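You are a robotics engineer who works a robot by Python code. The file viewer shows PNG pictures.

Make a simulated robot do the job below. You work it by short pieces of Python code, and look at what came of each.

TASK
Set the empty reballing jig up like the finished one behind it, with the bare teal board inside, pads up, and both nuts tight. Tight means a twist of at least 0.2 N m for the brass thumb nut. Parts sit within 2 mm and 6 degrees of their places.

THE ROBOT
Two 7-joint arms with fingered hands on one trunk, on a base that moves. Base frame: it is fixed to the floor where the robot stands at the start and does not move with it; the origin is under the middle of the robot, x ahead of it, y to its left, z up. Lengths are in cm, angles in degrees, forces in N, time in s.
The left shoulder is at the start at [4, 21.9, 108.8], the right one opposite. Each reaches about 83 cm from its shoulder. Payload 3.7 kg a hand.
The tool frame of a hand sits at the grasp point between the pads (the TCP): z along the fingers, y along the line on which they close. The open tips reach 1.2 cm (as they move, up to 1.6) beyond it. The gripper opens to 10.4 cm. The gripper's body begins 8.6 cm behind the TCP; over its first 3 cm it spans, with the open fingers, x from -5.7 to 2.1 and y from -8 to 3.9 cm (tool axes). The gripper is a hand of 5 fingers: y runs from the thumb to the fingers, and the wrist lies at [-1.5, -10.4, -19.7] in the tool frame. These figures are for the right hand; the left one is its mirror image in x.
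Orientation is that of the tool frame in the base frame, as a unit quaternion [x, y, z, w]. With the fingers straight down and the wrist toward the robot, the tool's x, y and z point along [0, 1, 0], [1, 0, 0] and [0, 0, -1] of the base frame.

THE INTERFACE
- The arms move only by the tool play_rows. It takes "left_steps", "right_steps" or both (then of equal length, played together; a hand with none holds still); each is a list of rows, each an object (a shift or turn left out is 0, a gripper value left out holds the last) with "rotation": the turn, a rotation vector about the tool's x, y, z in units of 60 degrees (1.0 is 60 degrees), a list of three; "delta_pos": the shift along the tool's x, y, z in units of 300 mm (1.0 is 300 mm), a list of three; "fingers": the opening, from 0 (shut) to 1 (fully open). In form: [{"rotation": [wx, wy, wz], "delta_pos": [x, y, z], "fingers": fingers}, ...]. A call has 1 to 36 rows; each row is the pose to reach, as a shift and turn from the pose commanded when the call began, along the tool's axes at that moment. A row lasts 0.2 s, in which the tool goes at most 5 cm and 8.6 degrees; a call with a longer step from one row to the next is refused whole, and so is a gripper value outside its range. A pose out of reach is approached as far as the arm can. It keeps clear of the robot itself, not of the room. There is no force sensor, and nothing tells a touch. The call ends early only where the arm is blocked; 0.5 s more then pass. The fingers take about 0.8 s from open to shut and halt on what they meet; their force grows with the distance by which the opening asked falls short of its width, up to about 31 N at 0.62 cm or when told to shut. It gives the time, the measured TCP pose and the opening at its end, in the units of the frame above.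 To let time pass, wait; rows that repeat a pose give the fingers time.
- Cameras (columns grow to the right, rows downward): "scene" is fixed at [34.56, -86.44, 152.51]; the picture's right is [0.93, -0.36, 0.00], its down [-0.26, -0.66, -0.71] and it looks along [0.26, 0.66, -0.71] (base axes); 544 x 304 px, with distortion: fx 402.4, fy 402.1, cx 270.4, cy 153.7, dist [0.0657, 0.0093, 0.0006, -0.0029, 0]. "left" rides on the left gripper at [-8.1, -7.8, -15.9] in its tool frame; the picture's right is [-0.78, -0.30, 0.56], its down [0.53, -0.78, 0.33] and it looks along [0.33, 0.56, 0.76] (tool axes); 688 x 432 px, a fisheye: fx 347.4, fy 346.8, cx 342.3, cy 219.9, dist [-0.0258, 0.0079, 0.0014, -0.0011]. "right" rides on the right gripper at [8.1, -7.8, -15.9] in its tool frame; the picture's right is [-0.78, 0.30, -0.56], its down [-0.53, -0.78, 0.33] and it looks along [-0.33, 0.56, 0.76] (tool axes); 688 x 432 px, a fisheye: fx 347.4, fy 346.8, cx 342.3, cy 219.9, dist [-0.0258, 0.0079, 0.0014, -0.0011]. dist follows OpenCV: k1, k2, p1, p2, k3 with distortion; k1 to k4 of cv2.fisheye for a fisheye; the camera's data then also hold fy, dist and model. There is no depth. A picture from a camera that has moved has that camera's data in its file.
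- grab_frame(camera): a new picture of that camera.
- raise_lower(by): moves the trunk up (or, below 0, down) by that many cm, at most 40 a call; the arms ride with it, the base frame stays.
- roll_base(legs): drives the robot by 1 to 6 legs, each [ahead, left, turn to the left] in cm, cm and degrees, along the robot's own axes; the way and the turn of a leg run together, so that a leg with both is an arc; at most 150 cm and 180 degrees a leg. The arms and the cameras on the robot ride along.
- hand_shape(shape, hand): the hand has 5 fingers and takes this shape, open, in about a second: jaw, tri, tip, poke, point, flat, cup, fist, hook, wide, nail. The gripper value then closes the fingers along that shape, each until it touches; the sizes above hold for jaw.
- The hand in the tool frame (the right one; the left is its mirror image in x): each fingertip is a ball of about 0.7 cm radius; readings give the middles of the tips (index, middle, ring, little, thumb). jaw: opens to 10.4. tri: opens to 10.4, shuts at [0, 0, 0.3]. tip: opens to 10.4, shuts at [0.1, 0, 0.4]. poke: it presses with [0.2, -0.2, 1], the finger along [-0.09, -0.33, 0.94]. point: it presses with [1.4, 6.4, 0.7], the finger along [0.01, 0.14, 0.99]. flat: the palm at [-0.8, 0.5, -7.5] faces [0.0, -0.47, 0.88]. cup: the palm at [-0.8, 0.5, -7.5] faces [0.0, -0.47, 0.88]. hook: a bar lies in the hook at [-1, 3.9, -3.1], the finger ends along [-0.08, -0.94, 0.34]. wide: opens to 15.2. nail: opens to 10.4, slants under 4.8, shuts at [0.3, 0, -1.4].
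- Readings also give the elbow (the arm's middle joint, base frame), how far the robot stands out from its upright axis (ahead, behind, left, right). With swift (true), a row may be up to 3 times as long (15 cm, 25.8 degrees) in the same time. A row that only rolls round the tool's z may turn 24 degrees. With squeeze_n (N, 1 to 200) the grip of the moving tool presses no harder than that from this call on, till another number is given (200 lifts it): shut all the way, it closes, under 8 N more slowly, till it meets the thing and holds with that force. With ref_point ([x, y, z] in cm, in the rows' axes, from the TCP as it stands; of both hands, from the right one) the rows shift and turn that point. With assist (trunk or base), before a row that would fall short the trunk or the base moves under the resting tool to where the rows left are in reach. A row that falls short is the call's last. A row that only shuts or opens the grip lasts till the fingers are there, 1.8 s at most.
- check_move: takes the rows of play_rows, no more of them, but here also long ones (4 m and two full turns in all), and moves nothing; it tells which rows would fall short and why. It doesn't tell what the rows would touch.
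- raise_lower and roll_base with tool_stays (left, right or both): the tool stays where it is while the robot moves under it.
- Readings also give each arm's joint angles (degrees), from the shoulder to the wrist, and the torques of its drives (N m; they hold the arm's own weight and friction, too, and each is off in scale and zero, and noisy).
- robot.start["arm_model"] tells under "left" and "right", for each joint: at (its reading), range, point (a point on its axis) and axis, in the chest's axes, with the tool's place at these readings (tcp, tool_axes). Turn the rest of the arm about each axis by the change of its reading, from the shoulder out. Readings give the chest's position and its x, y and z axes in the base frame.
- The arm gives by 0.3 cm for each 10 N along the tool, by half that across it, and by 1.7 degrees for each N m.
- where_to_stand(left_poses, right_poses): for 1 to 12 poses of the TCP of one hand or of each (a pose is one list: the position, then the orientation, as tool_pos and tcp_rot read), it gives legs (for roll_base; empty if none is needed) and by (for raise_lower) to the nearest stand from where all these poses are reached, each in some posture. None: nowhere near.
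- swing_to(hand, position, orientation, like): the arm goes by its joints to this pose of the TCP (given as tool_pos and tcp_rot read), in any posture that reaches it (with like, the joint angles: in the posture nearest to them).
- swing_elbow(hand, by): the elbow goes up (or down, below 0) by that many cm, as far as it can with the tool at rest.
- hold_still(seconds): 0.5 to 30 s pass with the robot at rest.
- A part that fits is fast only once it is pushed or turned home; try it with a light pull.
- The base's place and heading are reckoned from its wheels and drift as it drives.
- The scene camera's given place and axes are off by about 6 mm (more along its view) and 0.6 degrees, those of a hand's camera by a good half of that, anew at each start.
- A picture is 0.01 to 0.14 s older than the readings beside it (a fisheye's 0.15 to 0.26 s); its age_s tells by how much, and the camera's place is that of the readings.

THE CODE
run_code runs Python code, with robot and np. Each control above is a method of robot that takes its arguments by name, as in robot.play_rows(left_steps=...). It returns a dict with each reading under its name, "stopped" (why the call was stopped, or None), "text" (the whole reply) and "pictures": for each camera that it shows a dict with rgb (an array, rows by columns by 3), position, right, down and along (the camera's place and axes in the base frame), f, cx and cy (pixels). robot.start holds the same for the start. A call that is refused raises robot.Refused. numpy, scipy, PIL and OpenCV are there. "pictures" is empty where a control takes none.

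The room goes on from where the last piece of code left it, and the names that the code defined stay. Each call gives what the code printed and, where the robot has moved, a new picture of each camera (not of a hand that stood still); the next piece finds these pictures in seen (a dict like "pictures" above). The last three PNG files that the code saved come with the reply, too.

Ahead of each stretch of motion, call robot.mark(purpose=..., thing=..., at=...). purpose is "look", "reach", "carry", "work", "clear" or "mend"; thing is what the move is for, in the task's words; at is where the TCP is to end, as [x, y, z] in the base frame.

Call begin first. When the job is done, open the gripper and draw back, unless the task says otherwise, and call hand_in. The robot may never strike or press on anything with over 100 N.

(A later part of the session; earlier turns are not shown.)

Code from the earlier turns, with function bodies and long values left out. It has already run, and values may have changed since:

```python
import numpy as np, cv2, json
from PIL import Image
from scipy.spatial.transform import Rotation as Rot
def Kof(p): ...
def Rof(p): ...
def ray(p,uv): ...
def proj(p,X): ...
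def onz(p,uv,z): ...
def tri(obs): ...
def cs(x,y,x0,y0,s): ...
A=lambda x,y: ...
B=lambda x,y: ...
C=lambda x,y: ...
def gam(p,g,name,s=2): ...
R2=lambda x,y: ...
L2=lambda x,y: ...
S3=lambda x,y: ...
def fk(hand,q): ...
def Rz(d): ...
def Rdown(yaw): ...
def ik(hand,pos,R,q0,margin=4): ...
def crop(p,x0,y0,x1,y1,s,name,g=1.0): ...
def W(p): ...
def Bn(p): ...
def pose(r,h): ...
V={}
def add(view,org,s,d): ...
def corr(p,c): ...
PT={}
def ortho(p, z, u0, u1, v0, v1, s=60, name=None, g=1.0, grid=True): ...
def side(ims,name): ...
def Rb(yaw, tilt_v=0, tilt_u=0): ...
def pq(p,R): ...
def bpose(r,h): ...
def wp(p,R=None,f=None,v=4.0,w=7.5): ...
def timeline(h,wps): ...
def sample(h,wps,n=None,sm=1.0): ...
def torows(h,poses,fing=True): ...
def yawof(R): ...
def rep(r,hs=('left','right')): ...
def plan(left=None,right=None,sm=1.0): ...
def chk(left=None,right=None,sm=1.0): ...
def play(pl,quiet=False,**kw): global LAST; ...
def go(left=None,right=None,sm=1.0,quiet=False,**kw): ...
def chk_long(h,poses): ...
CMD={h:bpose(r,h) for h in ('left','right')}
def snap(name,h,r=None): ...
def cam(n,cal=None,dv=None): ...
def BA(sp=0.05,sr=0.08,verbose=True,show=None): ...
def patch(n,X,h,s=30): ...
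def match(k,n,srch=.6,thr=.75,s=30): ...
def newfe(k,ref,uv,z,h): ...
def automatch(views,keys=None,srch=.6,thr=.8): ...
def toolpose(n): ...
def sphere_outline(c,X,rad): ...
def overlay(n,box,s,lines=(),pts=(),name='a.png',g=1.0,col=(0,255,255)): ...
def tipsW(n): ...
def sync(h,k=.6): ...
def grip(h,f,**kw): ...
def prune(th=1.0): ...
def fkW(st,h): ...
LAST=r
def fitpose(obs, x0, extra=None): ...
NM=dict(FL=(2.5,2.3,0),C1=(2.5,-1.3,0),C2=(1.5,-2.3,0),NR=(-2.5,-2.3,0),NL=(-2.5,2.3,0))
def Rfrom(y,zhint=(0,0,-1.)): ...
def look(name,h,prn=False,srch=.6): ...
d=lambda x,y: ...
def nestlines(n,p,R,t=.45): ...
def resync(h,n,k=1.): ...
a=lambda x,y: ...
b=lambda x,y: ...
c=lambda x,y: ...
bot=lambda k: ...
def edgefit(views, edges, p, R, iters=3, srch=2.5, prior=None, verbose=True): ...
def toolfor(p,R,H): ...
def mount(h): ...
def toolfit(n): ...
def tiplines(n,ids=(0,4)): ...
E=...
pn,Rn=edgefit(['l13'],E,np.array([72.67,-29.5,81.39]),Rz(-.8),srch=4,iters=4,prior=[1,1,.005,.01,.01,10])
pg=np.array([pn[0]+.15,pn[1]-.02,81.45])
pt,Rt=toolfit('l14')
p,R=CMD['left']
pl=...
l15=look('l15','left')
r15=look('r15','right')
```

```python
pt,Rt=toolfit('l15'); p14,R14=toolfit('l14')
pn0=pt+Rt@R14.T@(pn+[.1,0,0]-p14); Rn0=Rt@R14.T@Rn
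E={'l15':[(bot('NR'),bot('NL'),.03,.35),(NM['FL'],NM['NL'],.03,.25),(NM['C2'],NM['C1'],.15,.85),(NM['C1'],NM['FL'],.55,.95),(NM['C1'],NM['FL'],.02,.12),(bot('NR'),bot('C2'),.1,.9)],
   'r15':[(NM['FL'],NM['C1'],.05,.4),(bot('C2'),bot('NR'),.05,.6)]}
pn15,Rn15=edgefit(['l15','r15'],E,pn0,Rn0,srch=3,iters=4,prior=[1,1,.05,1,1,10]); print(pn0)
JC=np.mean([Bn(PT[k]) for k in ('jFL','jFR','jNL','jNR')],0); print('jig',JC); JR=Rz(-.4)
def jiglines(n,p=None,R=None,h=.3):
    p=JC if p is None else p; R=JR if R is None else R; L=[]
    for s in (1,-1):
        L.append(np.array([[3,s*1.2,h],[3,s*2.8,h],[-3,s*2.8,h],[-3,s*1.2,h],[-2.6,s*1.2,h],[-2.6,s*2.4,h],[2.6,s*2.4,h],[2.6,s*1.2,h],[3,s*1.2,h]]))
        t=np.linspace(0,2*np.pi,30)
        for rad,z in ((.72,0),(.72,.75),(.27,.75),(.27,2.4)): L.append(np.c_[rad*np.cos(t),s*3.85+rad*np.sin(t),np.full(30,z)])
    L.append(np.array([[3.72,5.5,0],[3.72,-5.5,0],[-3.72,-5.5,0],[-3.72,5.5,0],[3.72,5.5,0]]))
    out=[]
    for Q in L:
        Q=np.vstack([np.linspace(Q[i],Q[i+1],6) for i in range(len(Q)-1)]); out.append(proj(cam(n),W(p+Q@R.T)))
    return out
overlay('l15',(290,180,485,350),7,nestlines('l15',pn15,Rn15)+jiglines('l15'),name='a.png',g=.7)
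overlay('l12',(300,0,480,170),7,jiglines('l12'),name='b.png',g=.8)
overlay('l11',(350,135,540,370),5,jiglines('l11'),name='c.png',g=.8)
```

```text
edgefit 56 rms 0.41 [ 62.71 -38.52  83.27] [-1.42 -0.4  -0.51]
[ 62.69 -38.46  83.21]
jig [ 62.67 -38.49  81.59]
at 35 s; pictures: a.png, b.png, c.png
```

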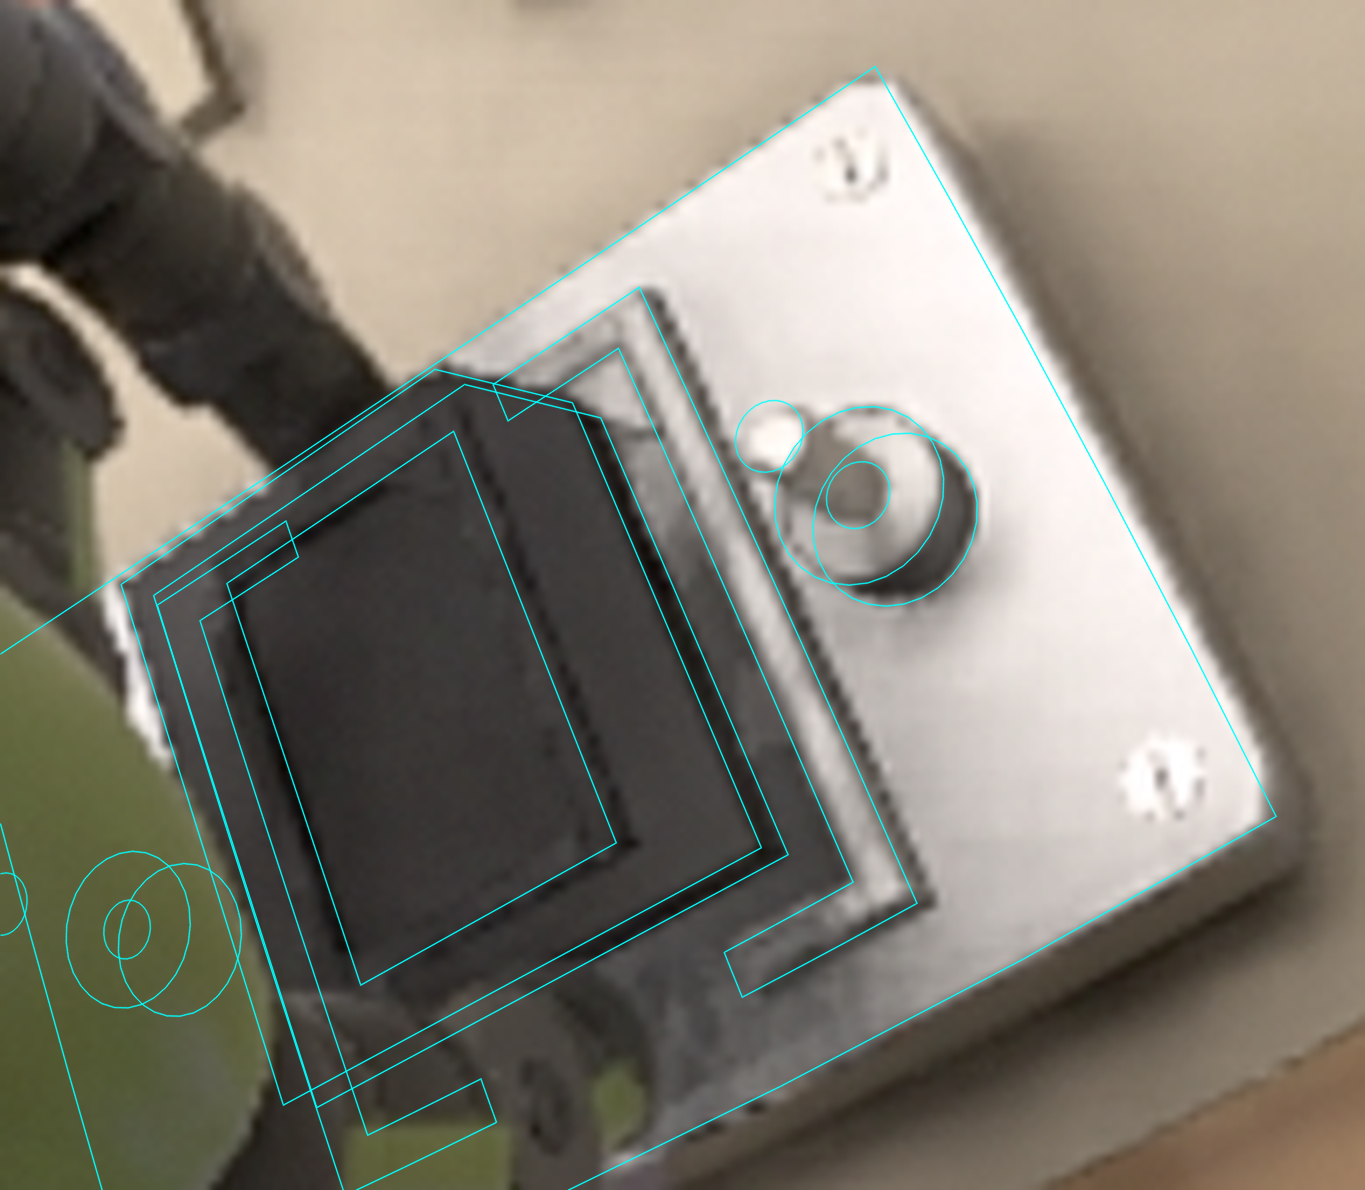

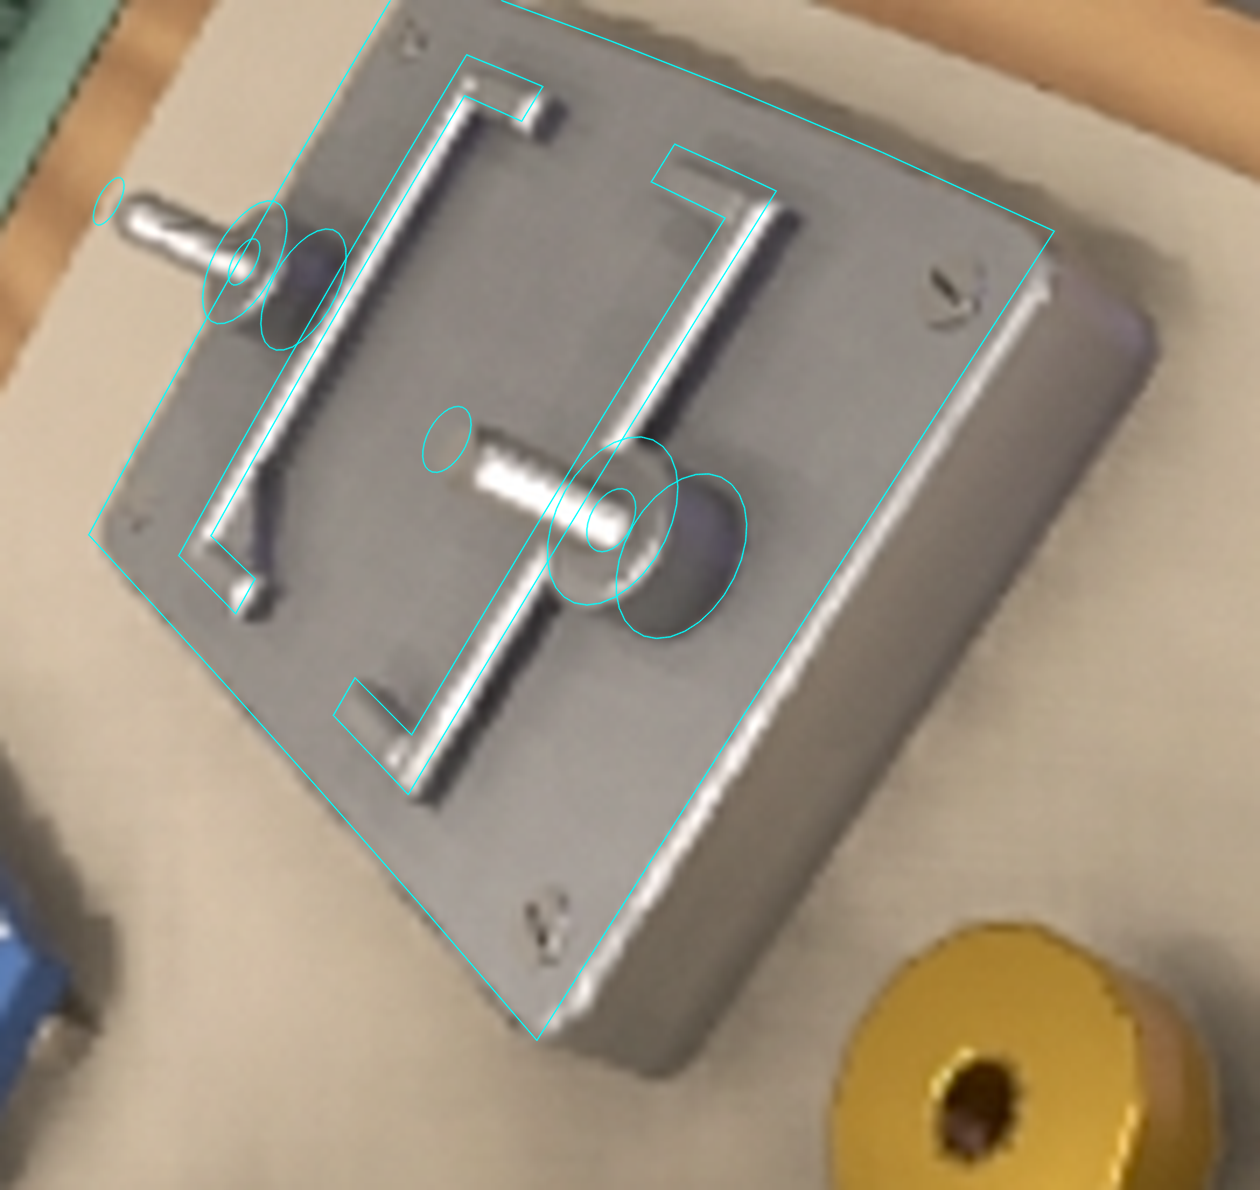

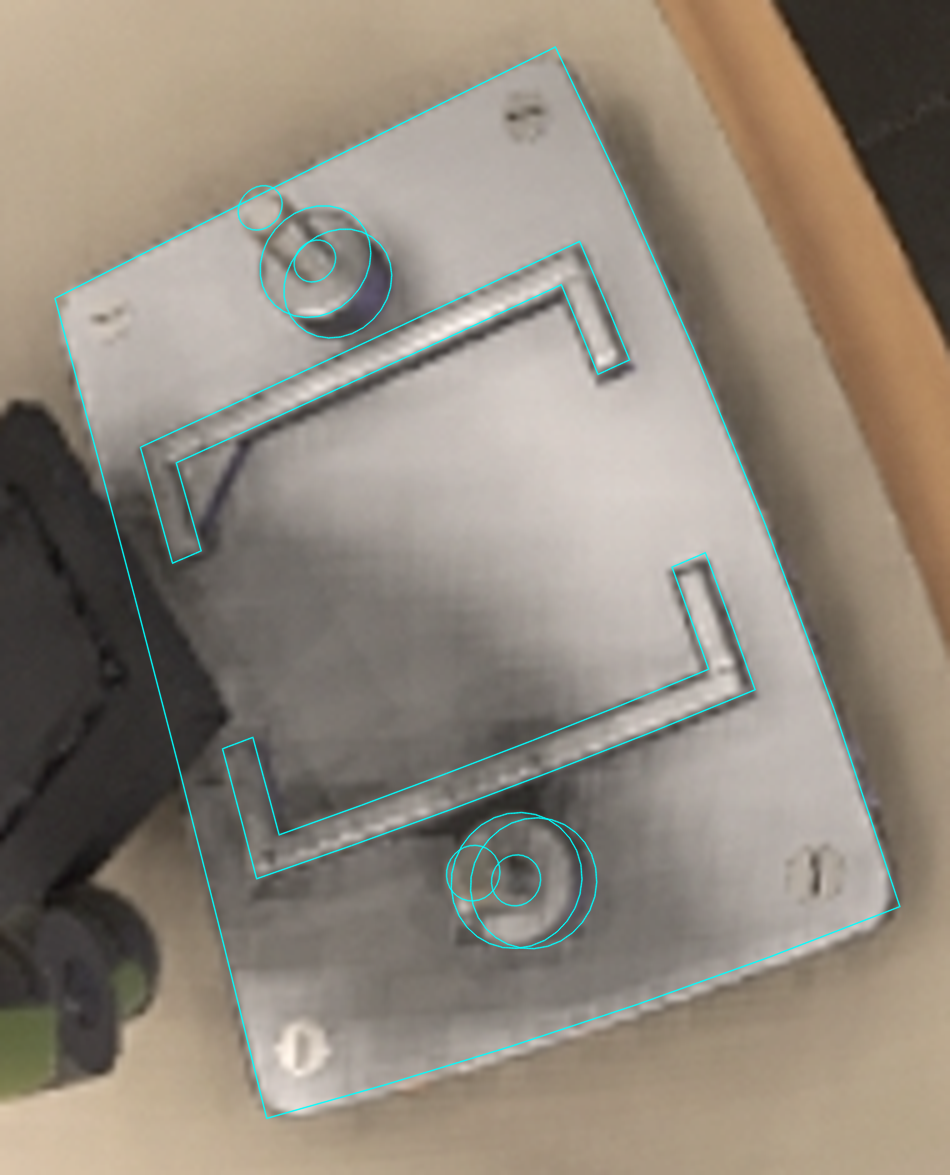

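```python
JC=np.array([62.69,-38.49,81.55])
HN=(Rt.T@(pn15-pt),Rt.T@Rn15)
Rtar=Rz(-.4)@Rot.from_euler('x',-14,degrees=True).as_matrix()
pg,Rg=toolfor(np.array([JC[0],JC[1]+.12,82.68]),Rtar,HN); print(pg, 'tips z',(pg+np.array(LAST['left_fingertips'])[[0,4]]@Rg.T))
resync('left','l15',1.)
robot.mark(purpose="carry",thing="black nest",at=list(W(pg)))
wps=[wp(pg+[0,0,.4],Rg,w=5),wp(pg,v=.4)]
chk(left=wps)
r=go(left=wps)
l16=look('l16','left'); r16=look('r16','right')
pt,Rt=toolfit('l16'); pn0,Rn0=pt+Rt@HN[0],Rt@HN[1]; print(pn0,Rot.from_matrix(Rn0).as_euler('xyz',degrees=True))
for k in NM: print(k,(pn0+Rn0@bot(k)-JC)@JR)
overlay('l16',(290,180,485,350),7,nestlines('l16',pn0,Rn0)+jiglines('l16'),name='a.png',g=.7)
overlay('r16',(25,125,125,225),10,nestlines('r16',pn0,Rn0)+jiglines('r16'),name='b.png',g=.7)
```

```text
[ 62.75 -38.33  82.6 ] tips z [[ 65.67 -38.47  82.14]
 [ 59.62 -38.41  82.34]]
5 rows: every row is in reach
left fingertips at the last pose, as now bent (base frame): [[57.5, -49.8, 82.2], [54.8, -47.0, 88.1], [55.0, -45.3, 88.5], [55.1, -44.0, 88.7], [51.6, -48.6, 82.4]]
t 36.0 stopped None
left [ 62.74 -38.33  82.86] err [-0.01 -0.    0.26] [-0.1  -0.32 -0.04] yaw -0.6 w 4.42 
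  q [74.7, 8.3, -90.5, 115.9, 36.5, -93.2, 108.1] tq [10.52, 0.17, 5.86, 0.9, -0.55, 0.21, 0.06] 
  tips [[-0.01, 2.92, 0.45], [0.89, -0.33, -5.88], [2.52, -0.5, -6.52], [3.67, -0.61, -7.03], [-0.05, -3.13, 0.3]]
l16 18; 
drop l16 board 1.0; 
l16 tool [ 62.72 -38.33  82.83] dv [-0.05 -0.02 -0.08 -0.06 -0.04  0.02]
r16 19; 

r16 tool [ 57.5  -64.51 108.56] dv [-0.01 -0.   -0.01  0.03 -0.02 -0.03]
[ 62.66 -38.37  82.91] [-14.14  -0.2   -0.46]
FL [2.47 2.25 0.39]
C1 [ 2.46 -1.25  1.27]
C2 [ 1.46 -2.21  1.51]
NR [-2.54 -2.21  1.5 ]
NL [-2.53  2.25  0.38]
at 36 s; pictures: scene, left, a.png, b.png
```

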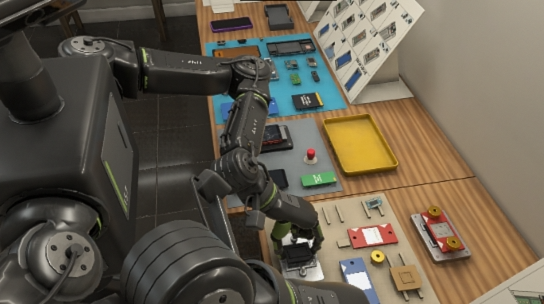

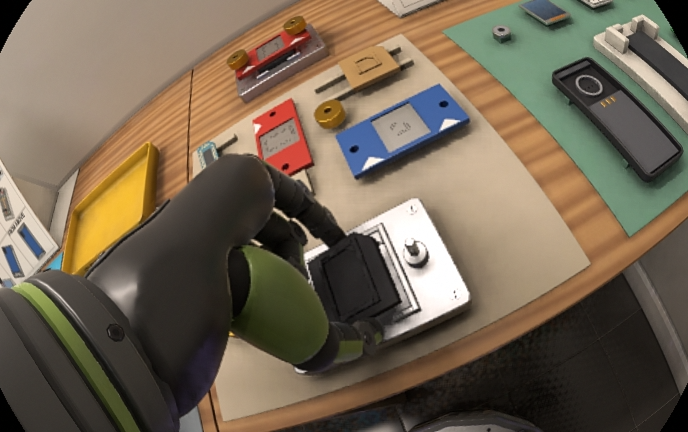

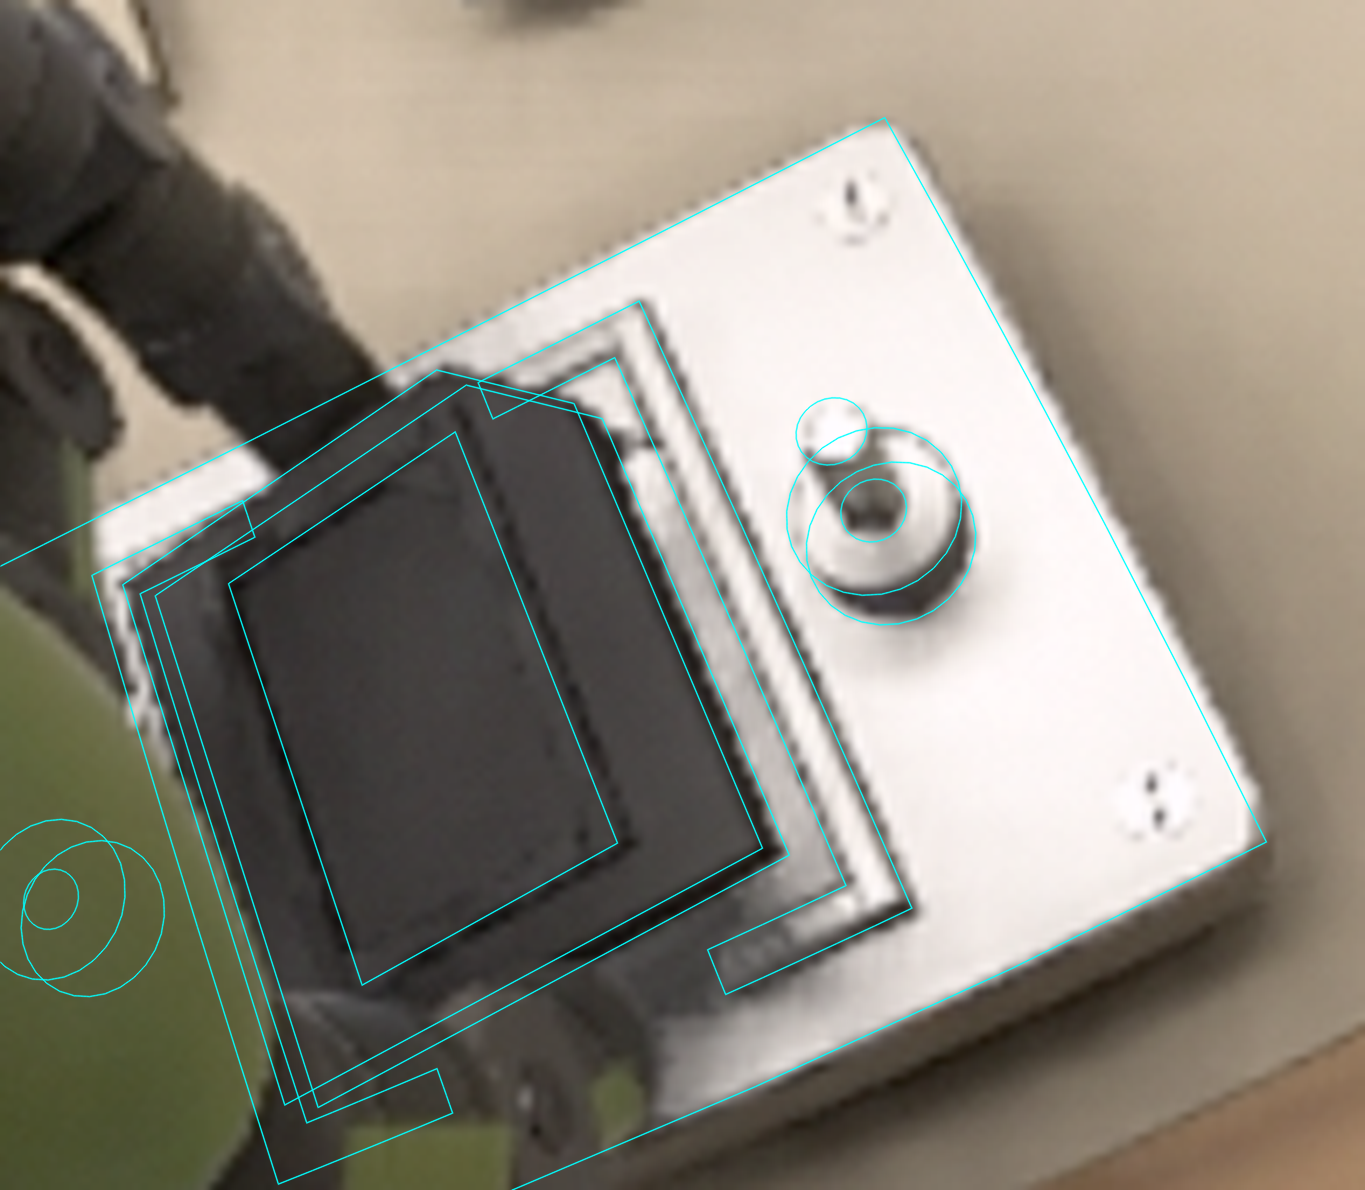

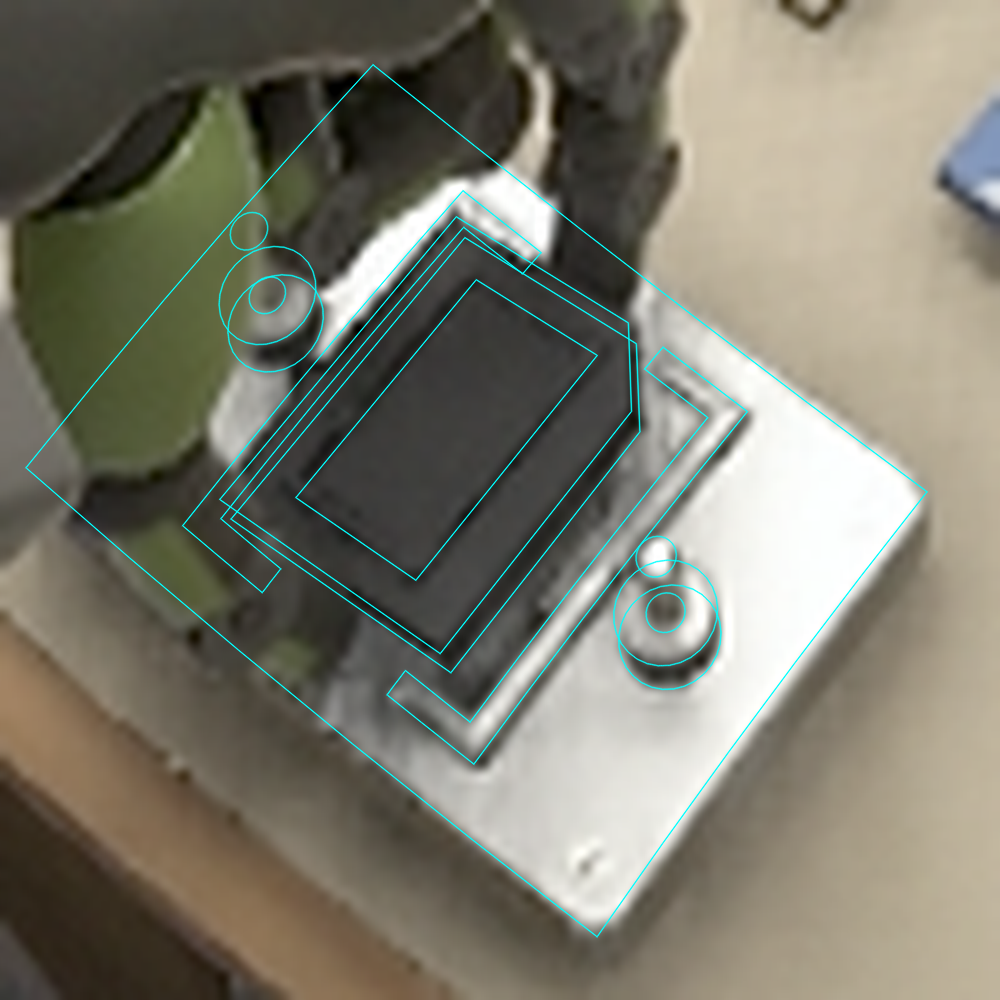

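```python
p,R=CMD['left']; p=p+[.03,0,-.2]
r=play({'left':[(p,R,0.),(p,R,0.)]})
l17=look('l17','left')
pt,Rt=toolfit('l17'); pn0,Rn0=pt+Rt@HN[0],Rt@HN[1]; print(pn0,Rot.from_matrix(Rn0).as_euler('xyz',degrees=True))
for k in NM: print(k,(pn0+Rn0@bot(k)-JC)@JR)
overlay('l17',(290,180,485,350),7,nestlines('l17',pn0,Rn0)+jiglines('l17'),name='a.png',g=.7)
```

```text
t 36.5 stopped None
left [ 62.76 -38.33  82.85] err [-0.02  0.    0.45] [-0.1  -0.32 -0.04] yaw -0.6 w 4.42 
  q [74.7, 8.3, -90.5, 115.8, 36.4, -93.1, 108.0] tq [10.22, -0.19, 5.29, 0.11, -0.24, 0.07, 0.01] 
  tips [[-0.01, 2.92, 0.45], [0.89, -0.33, -5.88], [2.52, -0.5, -6.52], [3.67, -0.61, -7.03], [-0.05, -3.13, 0.3]]
l17 18; 
drop l17 board 1.6; 
l17 tool [ 62.72 -38.33  82.76] dv [-0.01  0.03 -0.04 -0.02 -0.05 -0.01]
[ 62.66 -38.37  82.84] [-14.19  -0.32  -0.48]
FL [2.48 2.24 0.32]
C1 [ 2.47 -1.25  1.21]
C2 [ 1.47 -2.22  1.45]
NR [-2.53 -2.21  1.42]
NL [-2.52  2.25  0.3 ]
at 37 s; pictures: scene, a.png
```

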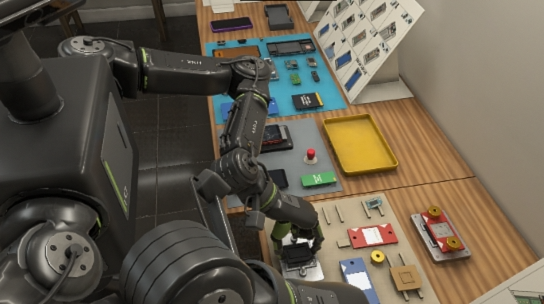

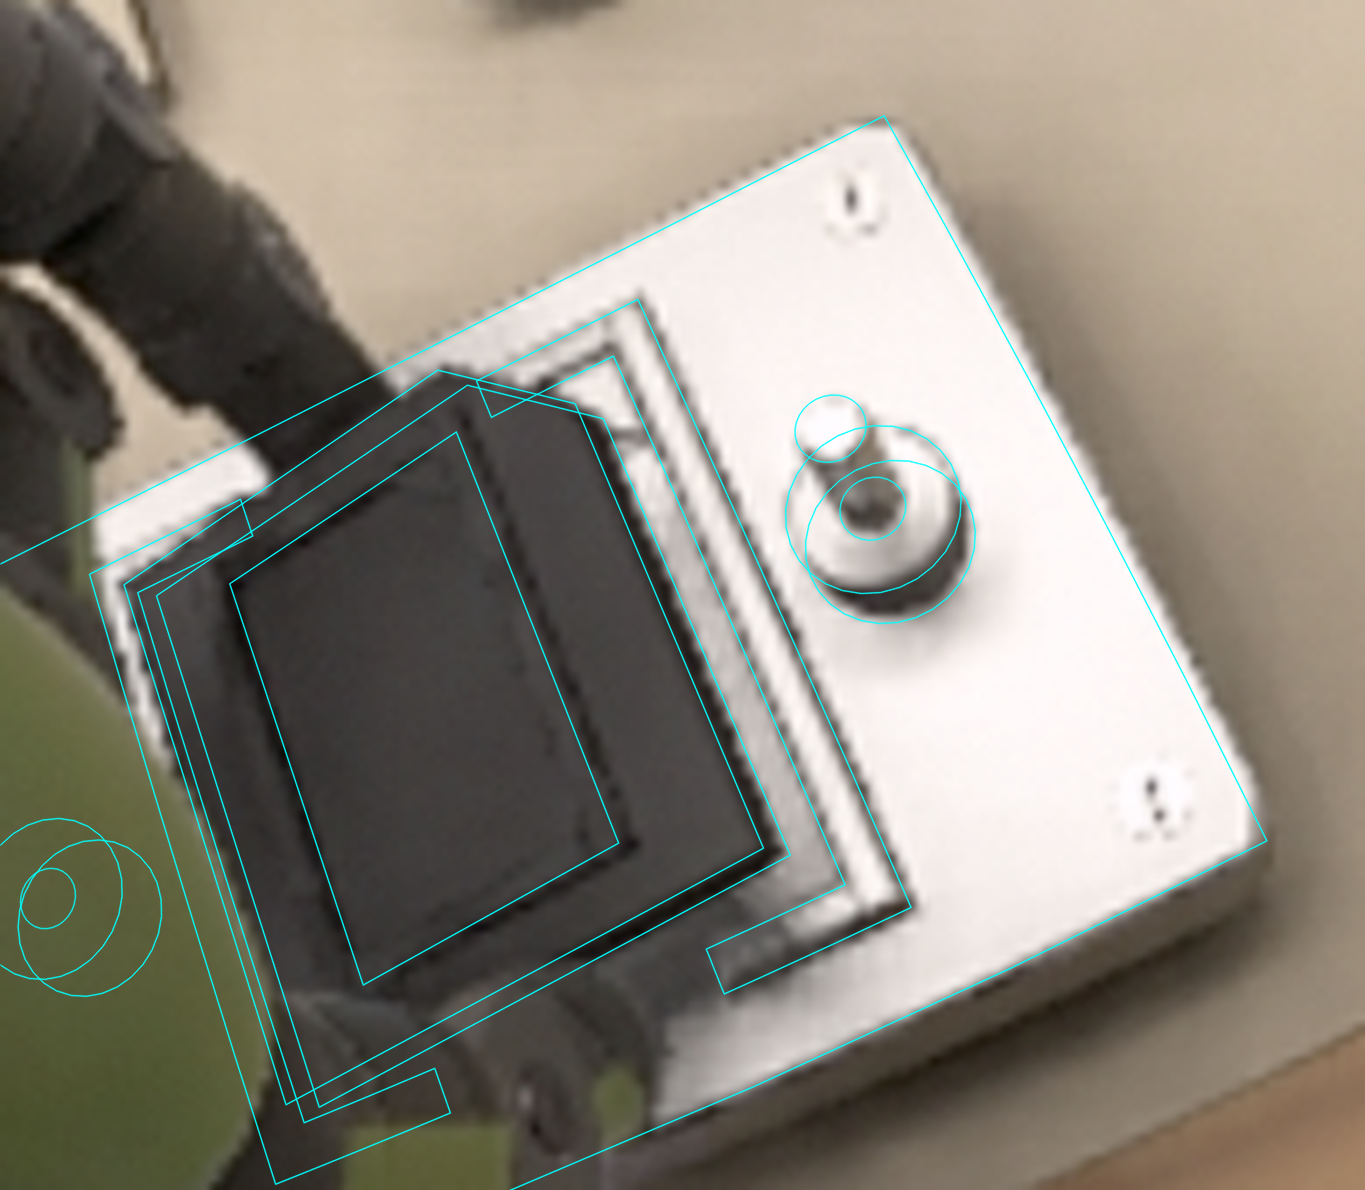

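```python
p,R=CMD['left']; p=p+[0,.05,.22]; R=Rot.from_euler('x',-3,degrees=True).as_matrix()@R
robot.mark(purpose="clear",thing="black nest",at=list(W([62.8,-38,86])))
r=play({'left':[(p,R,0.),(p,R,0.),(p,R,.56),(p,R,.56),(p,R,.56)]})
l18=look('l18','left')
pn0=JC+[0,0,.43]
overlay('l18',(290,180,485,350),7,nestlines('l18',pn0,JR)[:1],name='a.png',g=.7)
r18=look('r18','right'); overlay('r18',(25,125,125,225),10,nestlines('r18',pn0,JR)[:1],name='b.png',g=.7)
```

```text
t 38.4 stopped None
left [ 62.76 -38.2   82.76] err [-0.02  0.08  0.14] [ 0.07  0.08 -0.03] yaw -0.6 w 5.9 
  q [73.6, 10.2, -89.8, 117.2, 35.3, -91.1, 108.9] tq [12.05, -0.48, 7.13, 0.88, -0.85, 0.14, 0.1] 
  tips [[-0.01, 3.58, 0.39], [0.93, -0.4, -4.75], [2.45, -0.69, -5.64], [3.62, -0.77, -6.2], [-0.01, -3.74, 0.31]]
l18 18; 

l18 tool [ 62.7  -38.29  82.82] dv [0.03 0.1  0.01 0.02 0.01 0.01]
r18 19; 

r18 tool [ 57.44 -64.55 108.52] dv [ 0.01 -0.06  0.04  0.01 -0.    0.08]
at 38 s; pictures: scene, left, a.png, b.png
```

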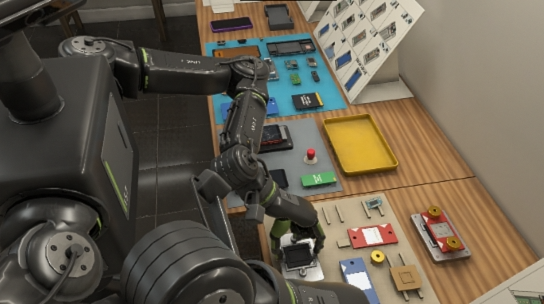

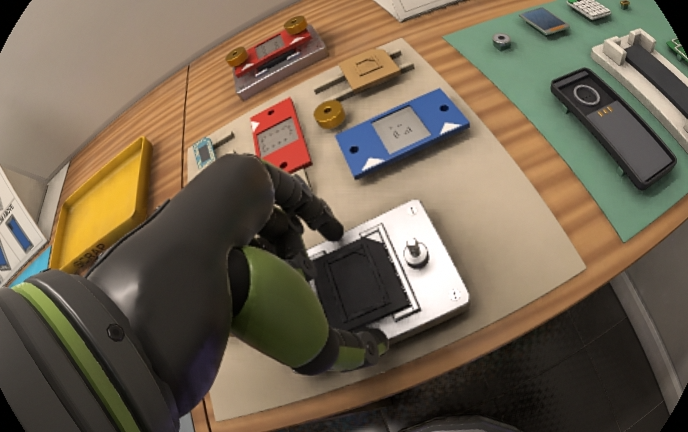

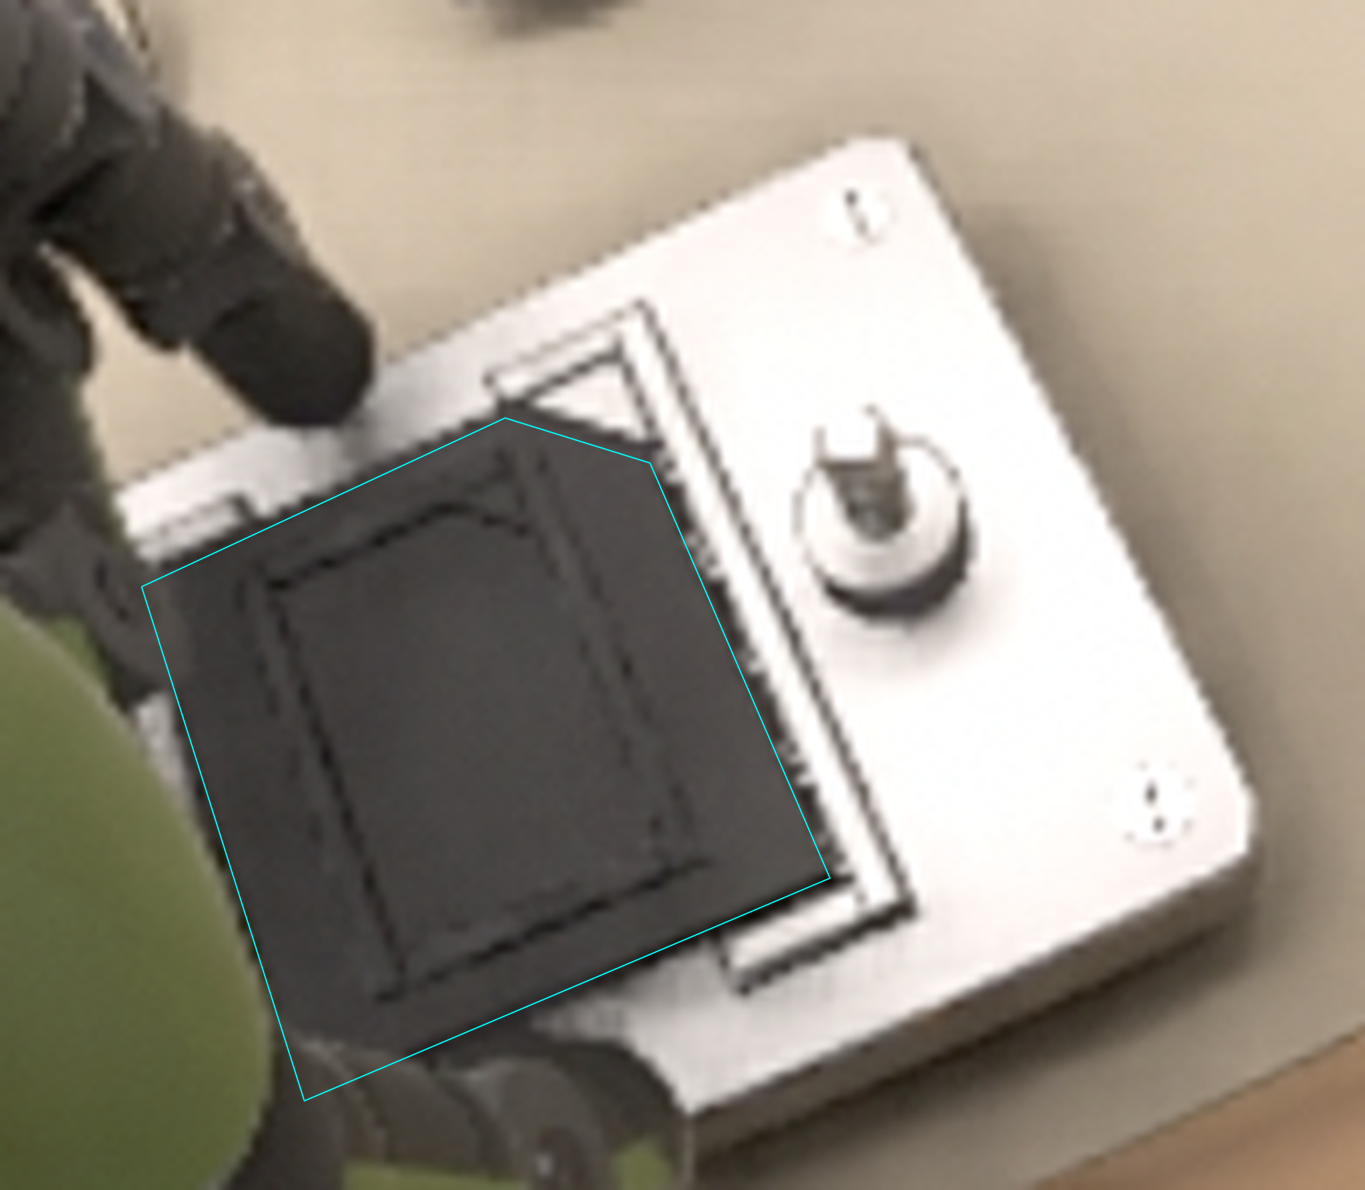

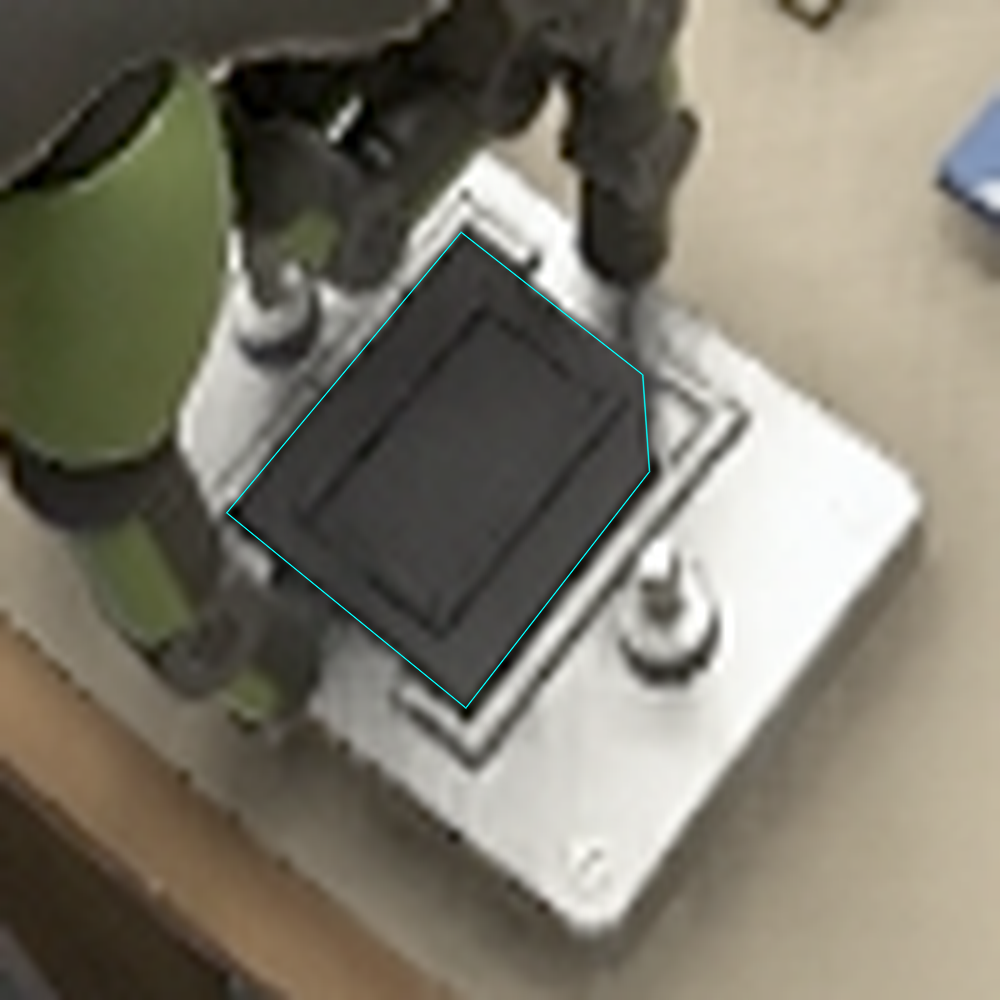

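```python
side([ortho(cam(n),82.0,59.3,66,-42,-35,110,g=.45) for n in ('l18','r18')],'a.png')
ims=[]
for n,c0 in (('l3',None),('l12',None),('l13',None),('l18',None),('r2',None),('l2',None),('l1',None),('s6',None)):
    u=proj(cam(n),PT['board'])[0]; x0,y0=int(u[0])-22,int(u[1])-22; print(n,x0,y0)
    im=np.zeros((44,44,3),np.uint8); q=V[n]['p']['rgb'][y0:y0+44,x0:x0+44]; im[:q.shape[0],:q.shape[1]]=q
    ims.append(np.array(Image.fromarray(im).resize((440,440),Image.LANCZOS)))
Image.fromarray(np.vstack([np.hstack(ims[:4]),np.hstack(ims[4:])])).save('b.png')
```

```text
l3 319 179
l12 275 348
l13 292 164
l18 181 131
r2 90 31
l2 350 188
l1 346 152
s6 351 180
at 38 s; pictures: a.png, b.png
```

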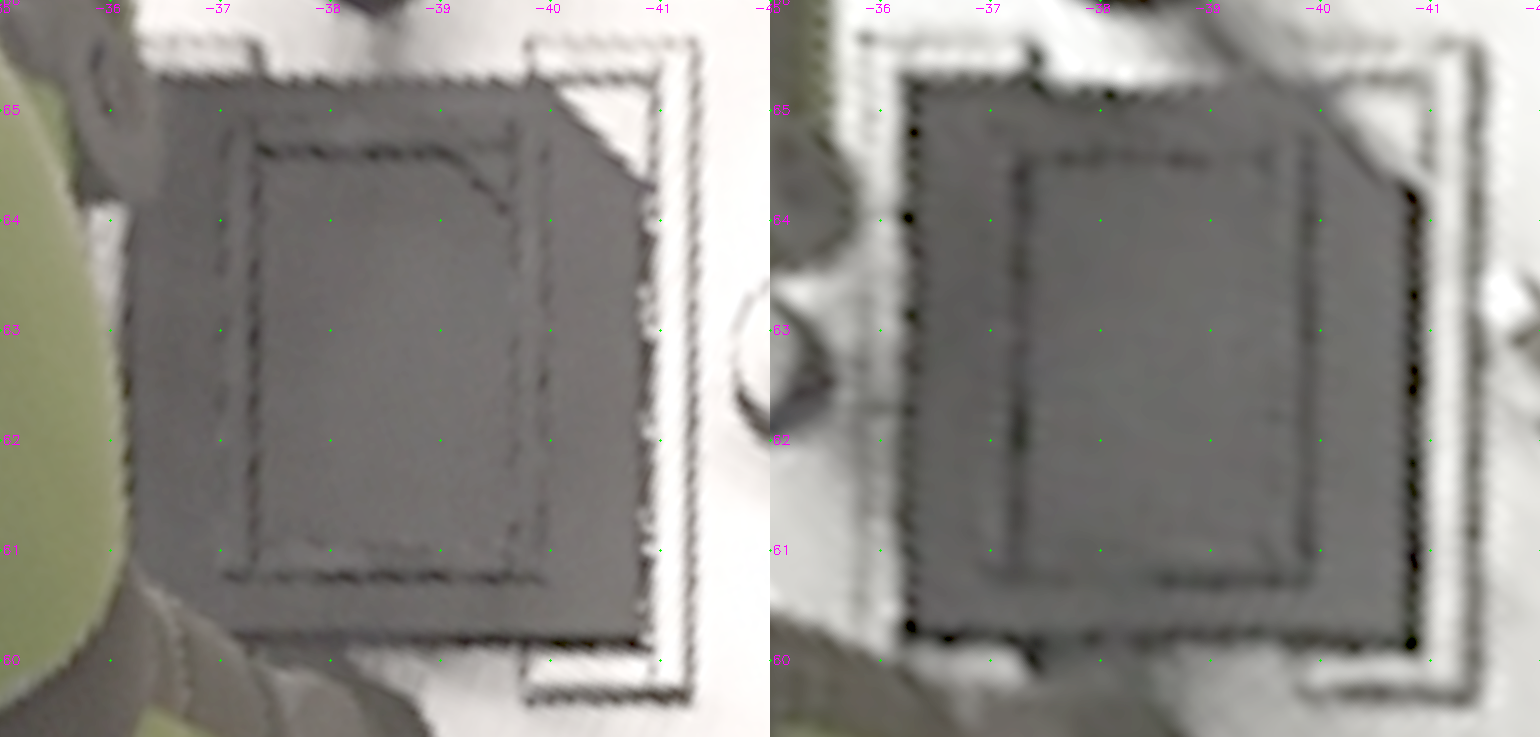

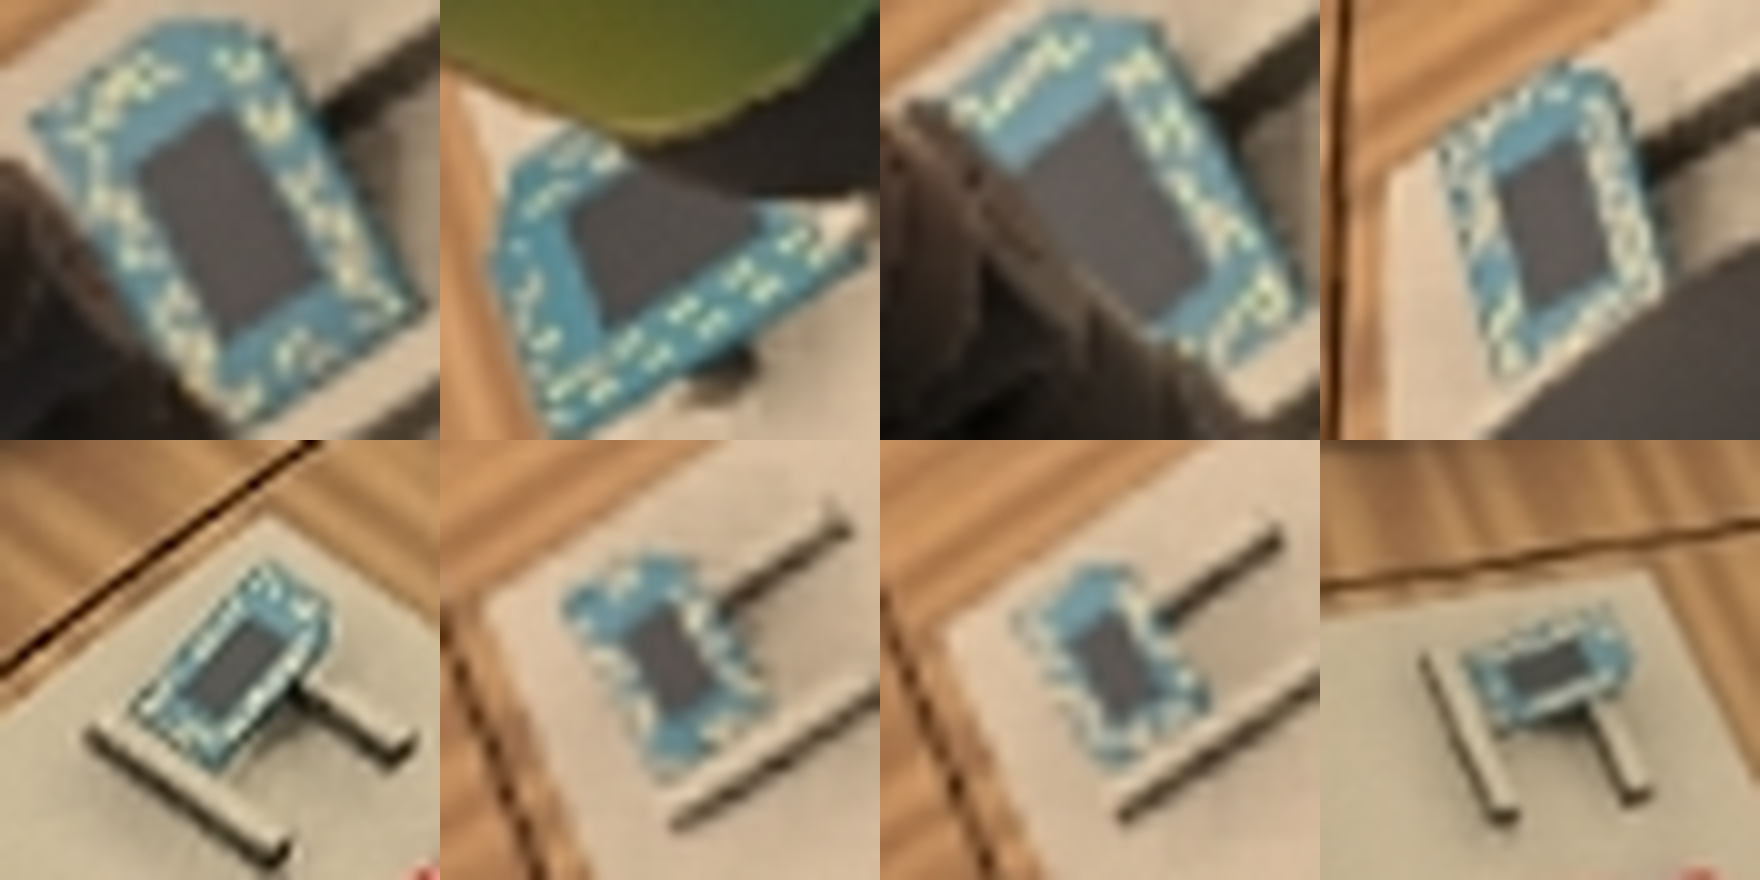

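```python
def bm(k):
    return {'FL':lambda e:np.array([e[0],e[1],0]),'C1':lambda e:np.array([e[0],-e[1]+e[2],0]),'C2':lambda e:np.array([e[0]-e[2],-e[1],0]),'NR':lambda e:np.array([-e[0],-e[1],0]),'NL':lambda e:np.array([-e[0],e[1],0]),
    'cFL':lambda e:np.array([e[3],e[4],e[5]]),'cFR':lambda e:np.array([e[3],-e[4],e[5]]),'cNR':lambda e:np.array([-e[3],-e[4],e[5]]),'cNL':lambda e:np.array([-e[3],e[4],e[5]])}[k]
D={'l3':((319,179),dict(FL=(25,122),C1=(178,15),C2=(262,25),cFL=(128,165),cFR=(225,102),cNR=(322,278),cNL=(228,338))),
'l12':((275,348),dict(cFR=(125,215),cFL=(165,332),cNL=(330,232),C2=(75,168),C1=(50,272))),
'l13':((292,164),dict(C1=(178,10),C2=(268,22),cFR=(232,92),cFL=(138,165),cNR=(332,280))),
'l18':((181,131),dict(FL=(112,140),C1=(240,60),C2=(285,72),cFL=(170,182),cFR=(258,128),cNR=(298,262),cNL=(215,312))),
'r2':((90,31),dict(FL=(262,118),C1=(328,165),C2=(330,205),cFL=(255,178),cFR=(292,205),cNR=(212,280),cNL=(175,255)))}
bobs=[(n,bm(k),cs(x,y,o[0],o[1],10)) for n,(o,d) in D.items() for k,(x,y) in d.items()]
pb,Rbd,eb=fitpose(bobs,[82.5,-28.3,80.8,0,-18,0,1.7,1.1,.6,.9,.5,0.],extra=lambda x:[x[11]/.2])
for k in ('FL','C1','C2','NR','NL'): print(k,pb+Rbd@bm(k)(eb))
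print(Rot.from_matrix(Rbd).as_euler('xyz',degrees=True))
side([ortho(cam(n),80.95,78.5,85.5,-33,-26,100) for n in ('l3','r2')],'a.png')
```

```text
pose [ 82.51 -28.36  80.95   0.73 -19.52   0.18   1.78   1.11   0.59   0.89   0.51  -0.04] res 0.86 0.35
FL [ 84.19 -27.24  81.56]
C1 [ 84.19 -28.88  81.54]
C2 [ 83.65 -29.46  81.33]
NR [ 80.84 -29.47  80.34]
NL [ 80.83 -27.25  80.37]
[  0.73 -19.52   0.05]
at 38 s; pictures: a.png
```

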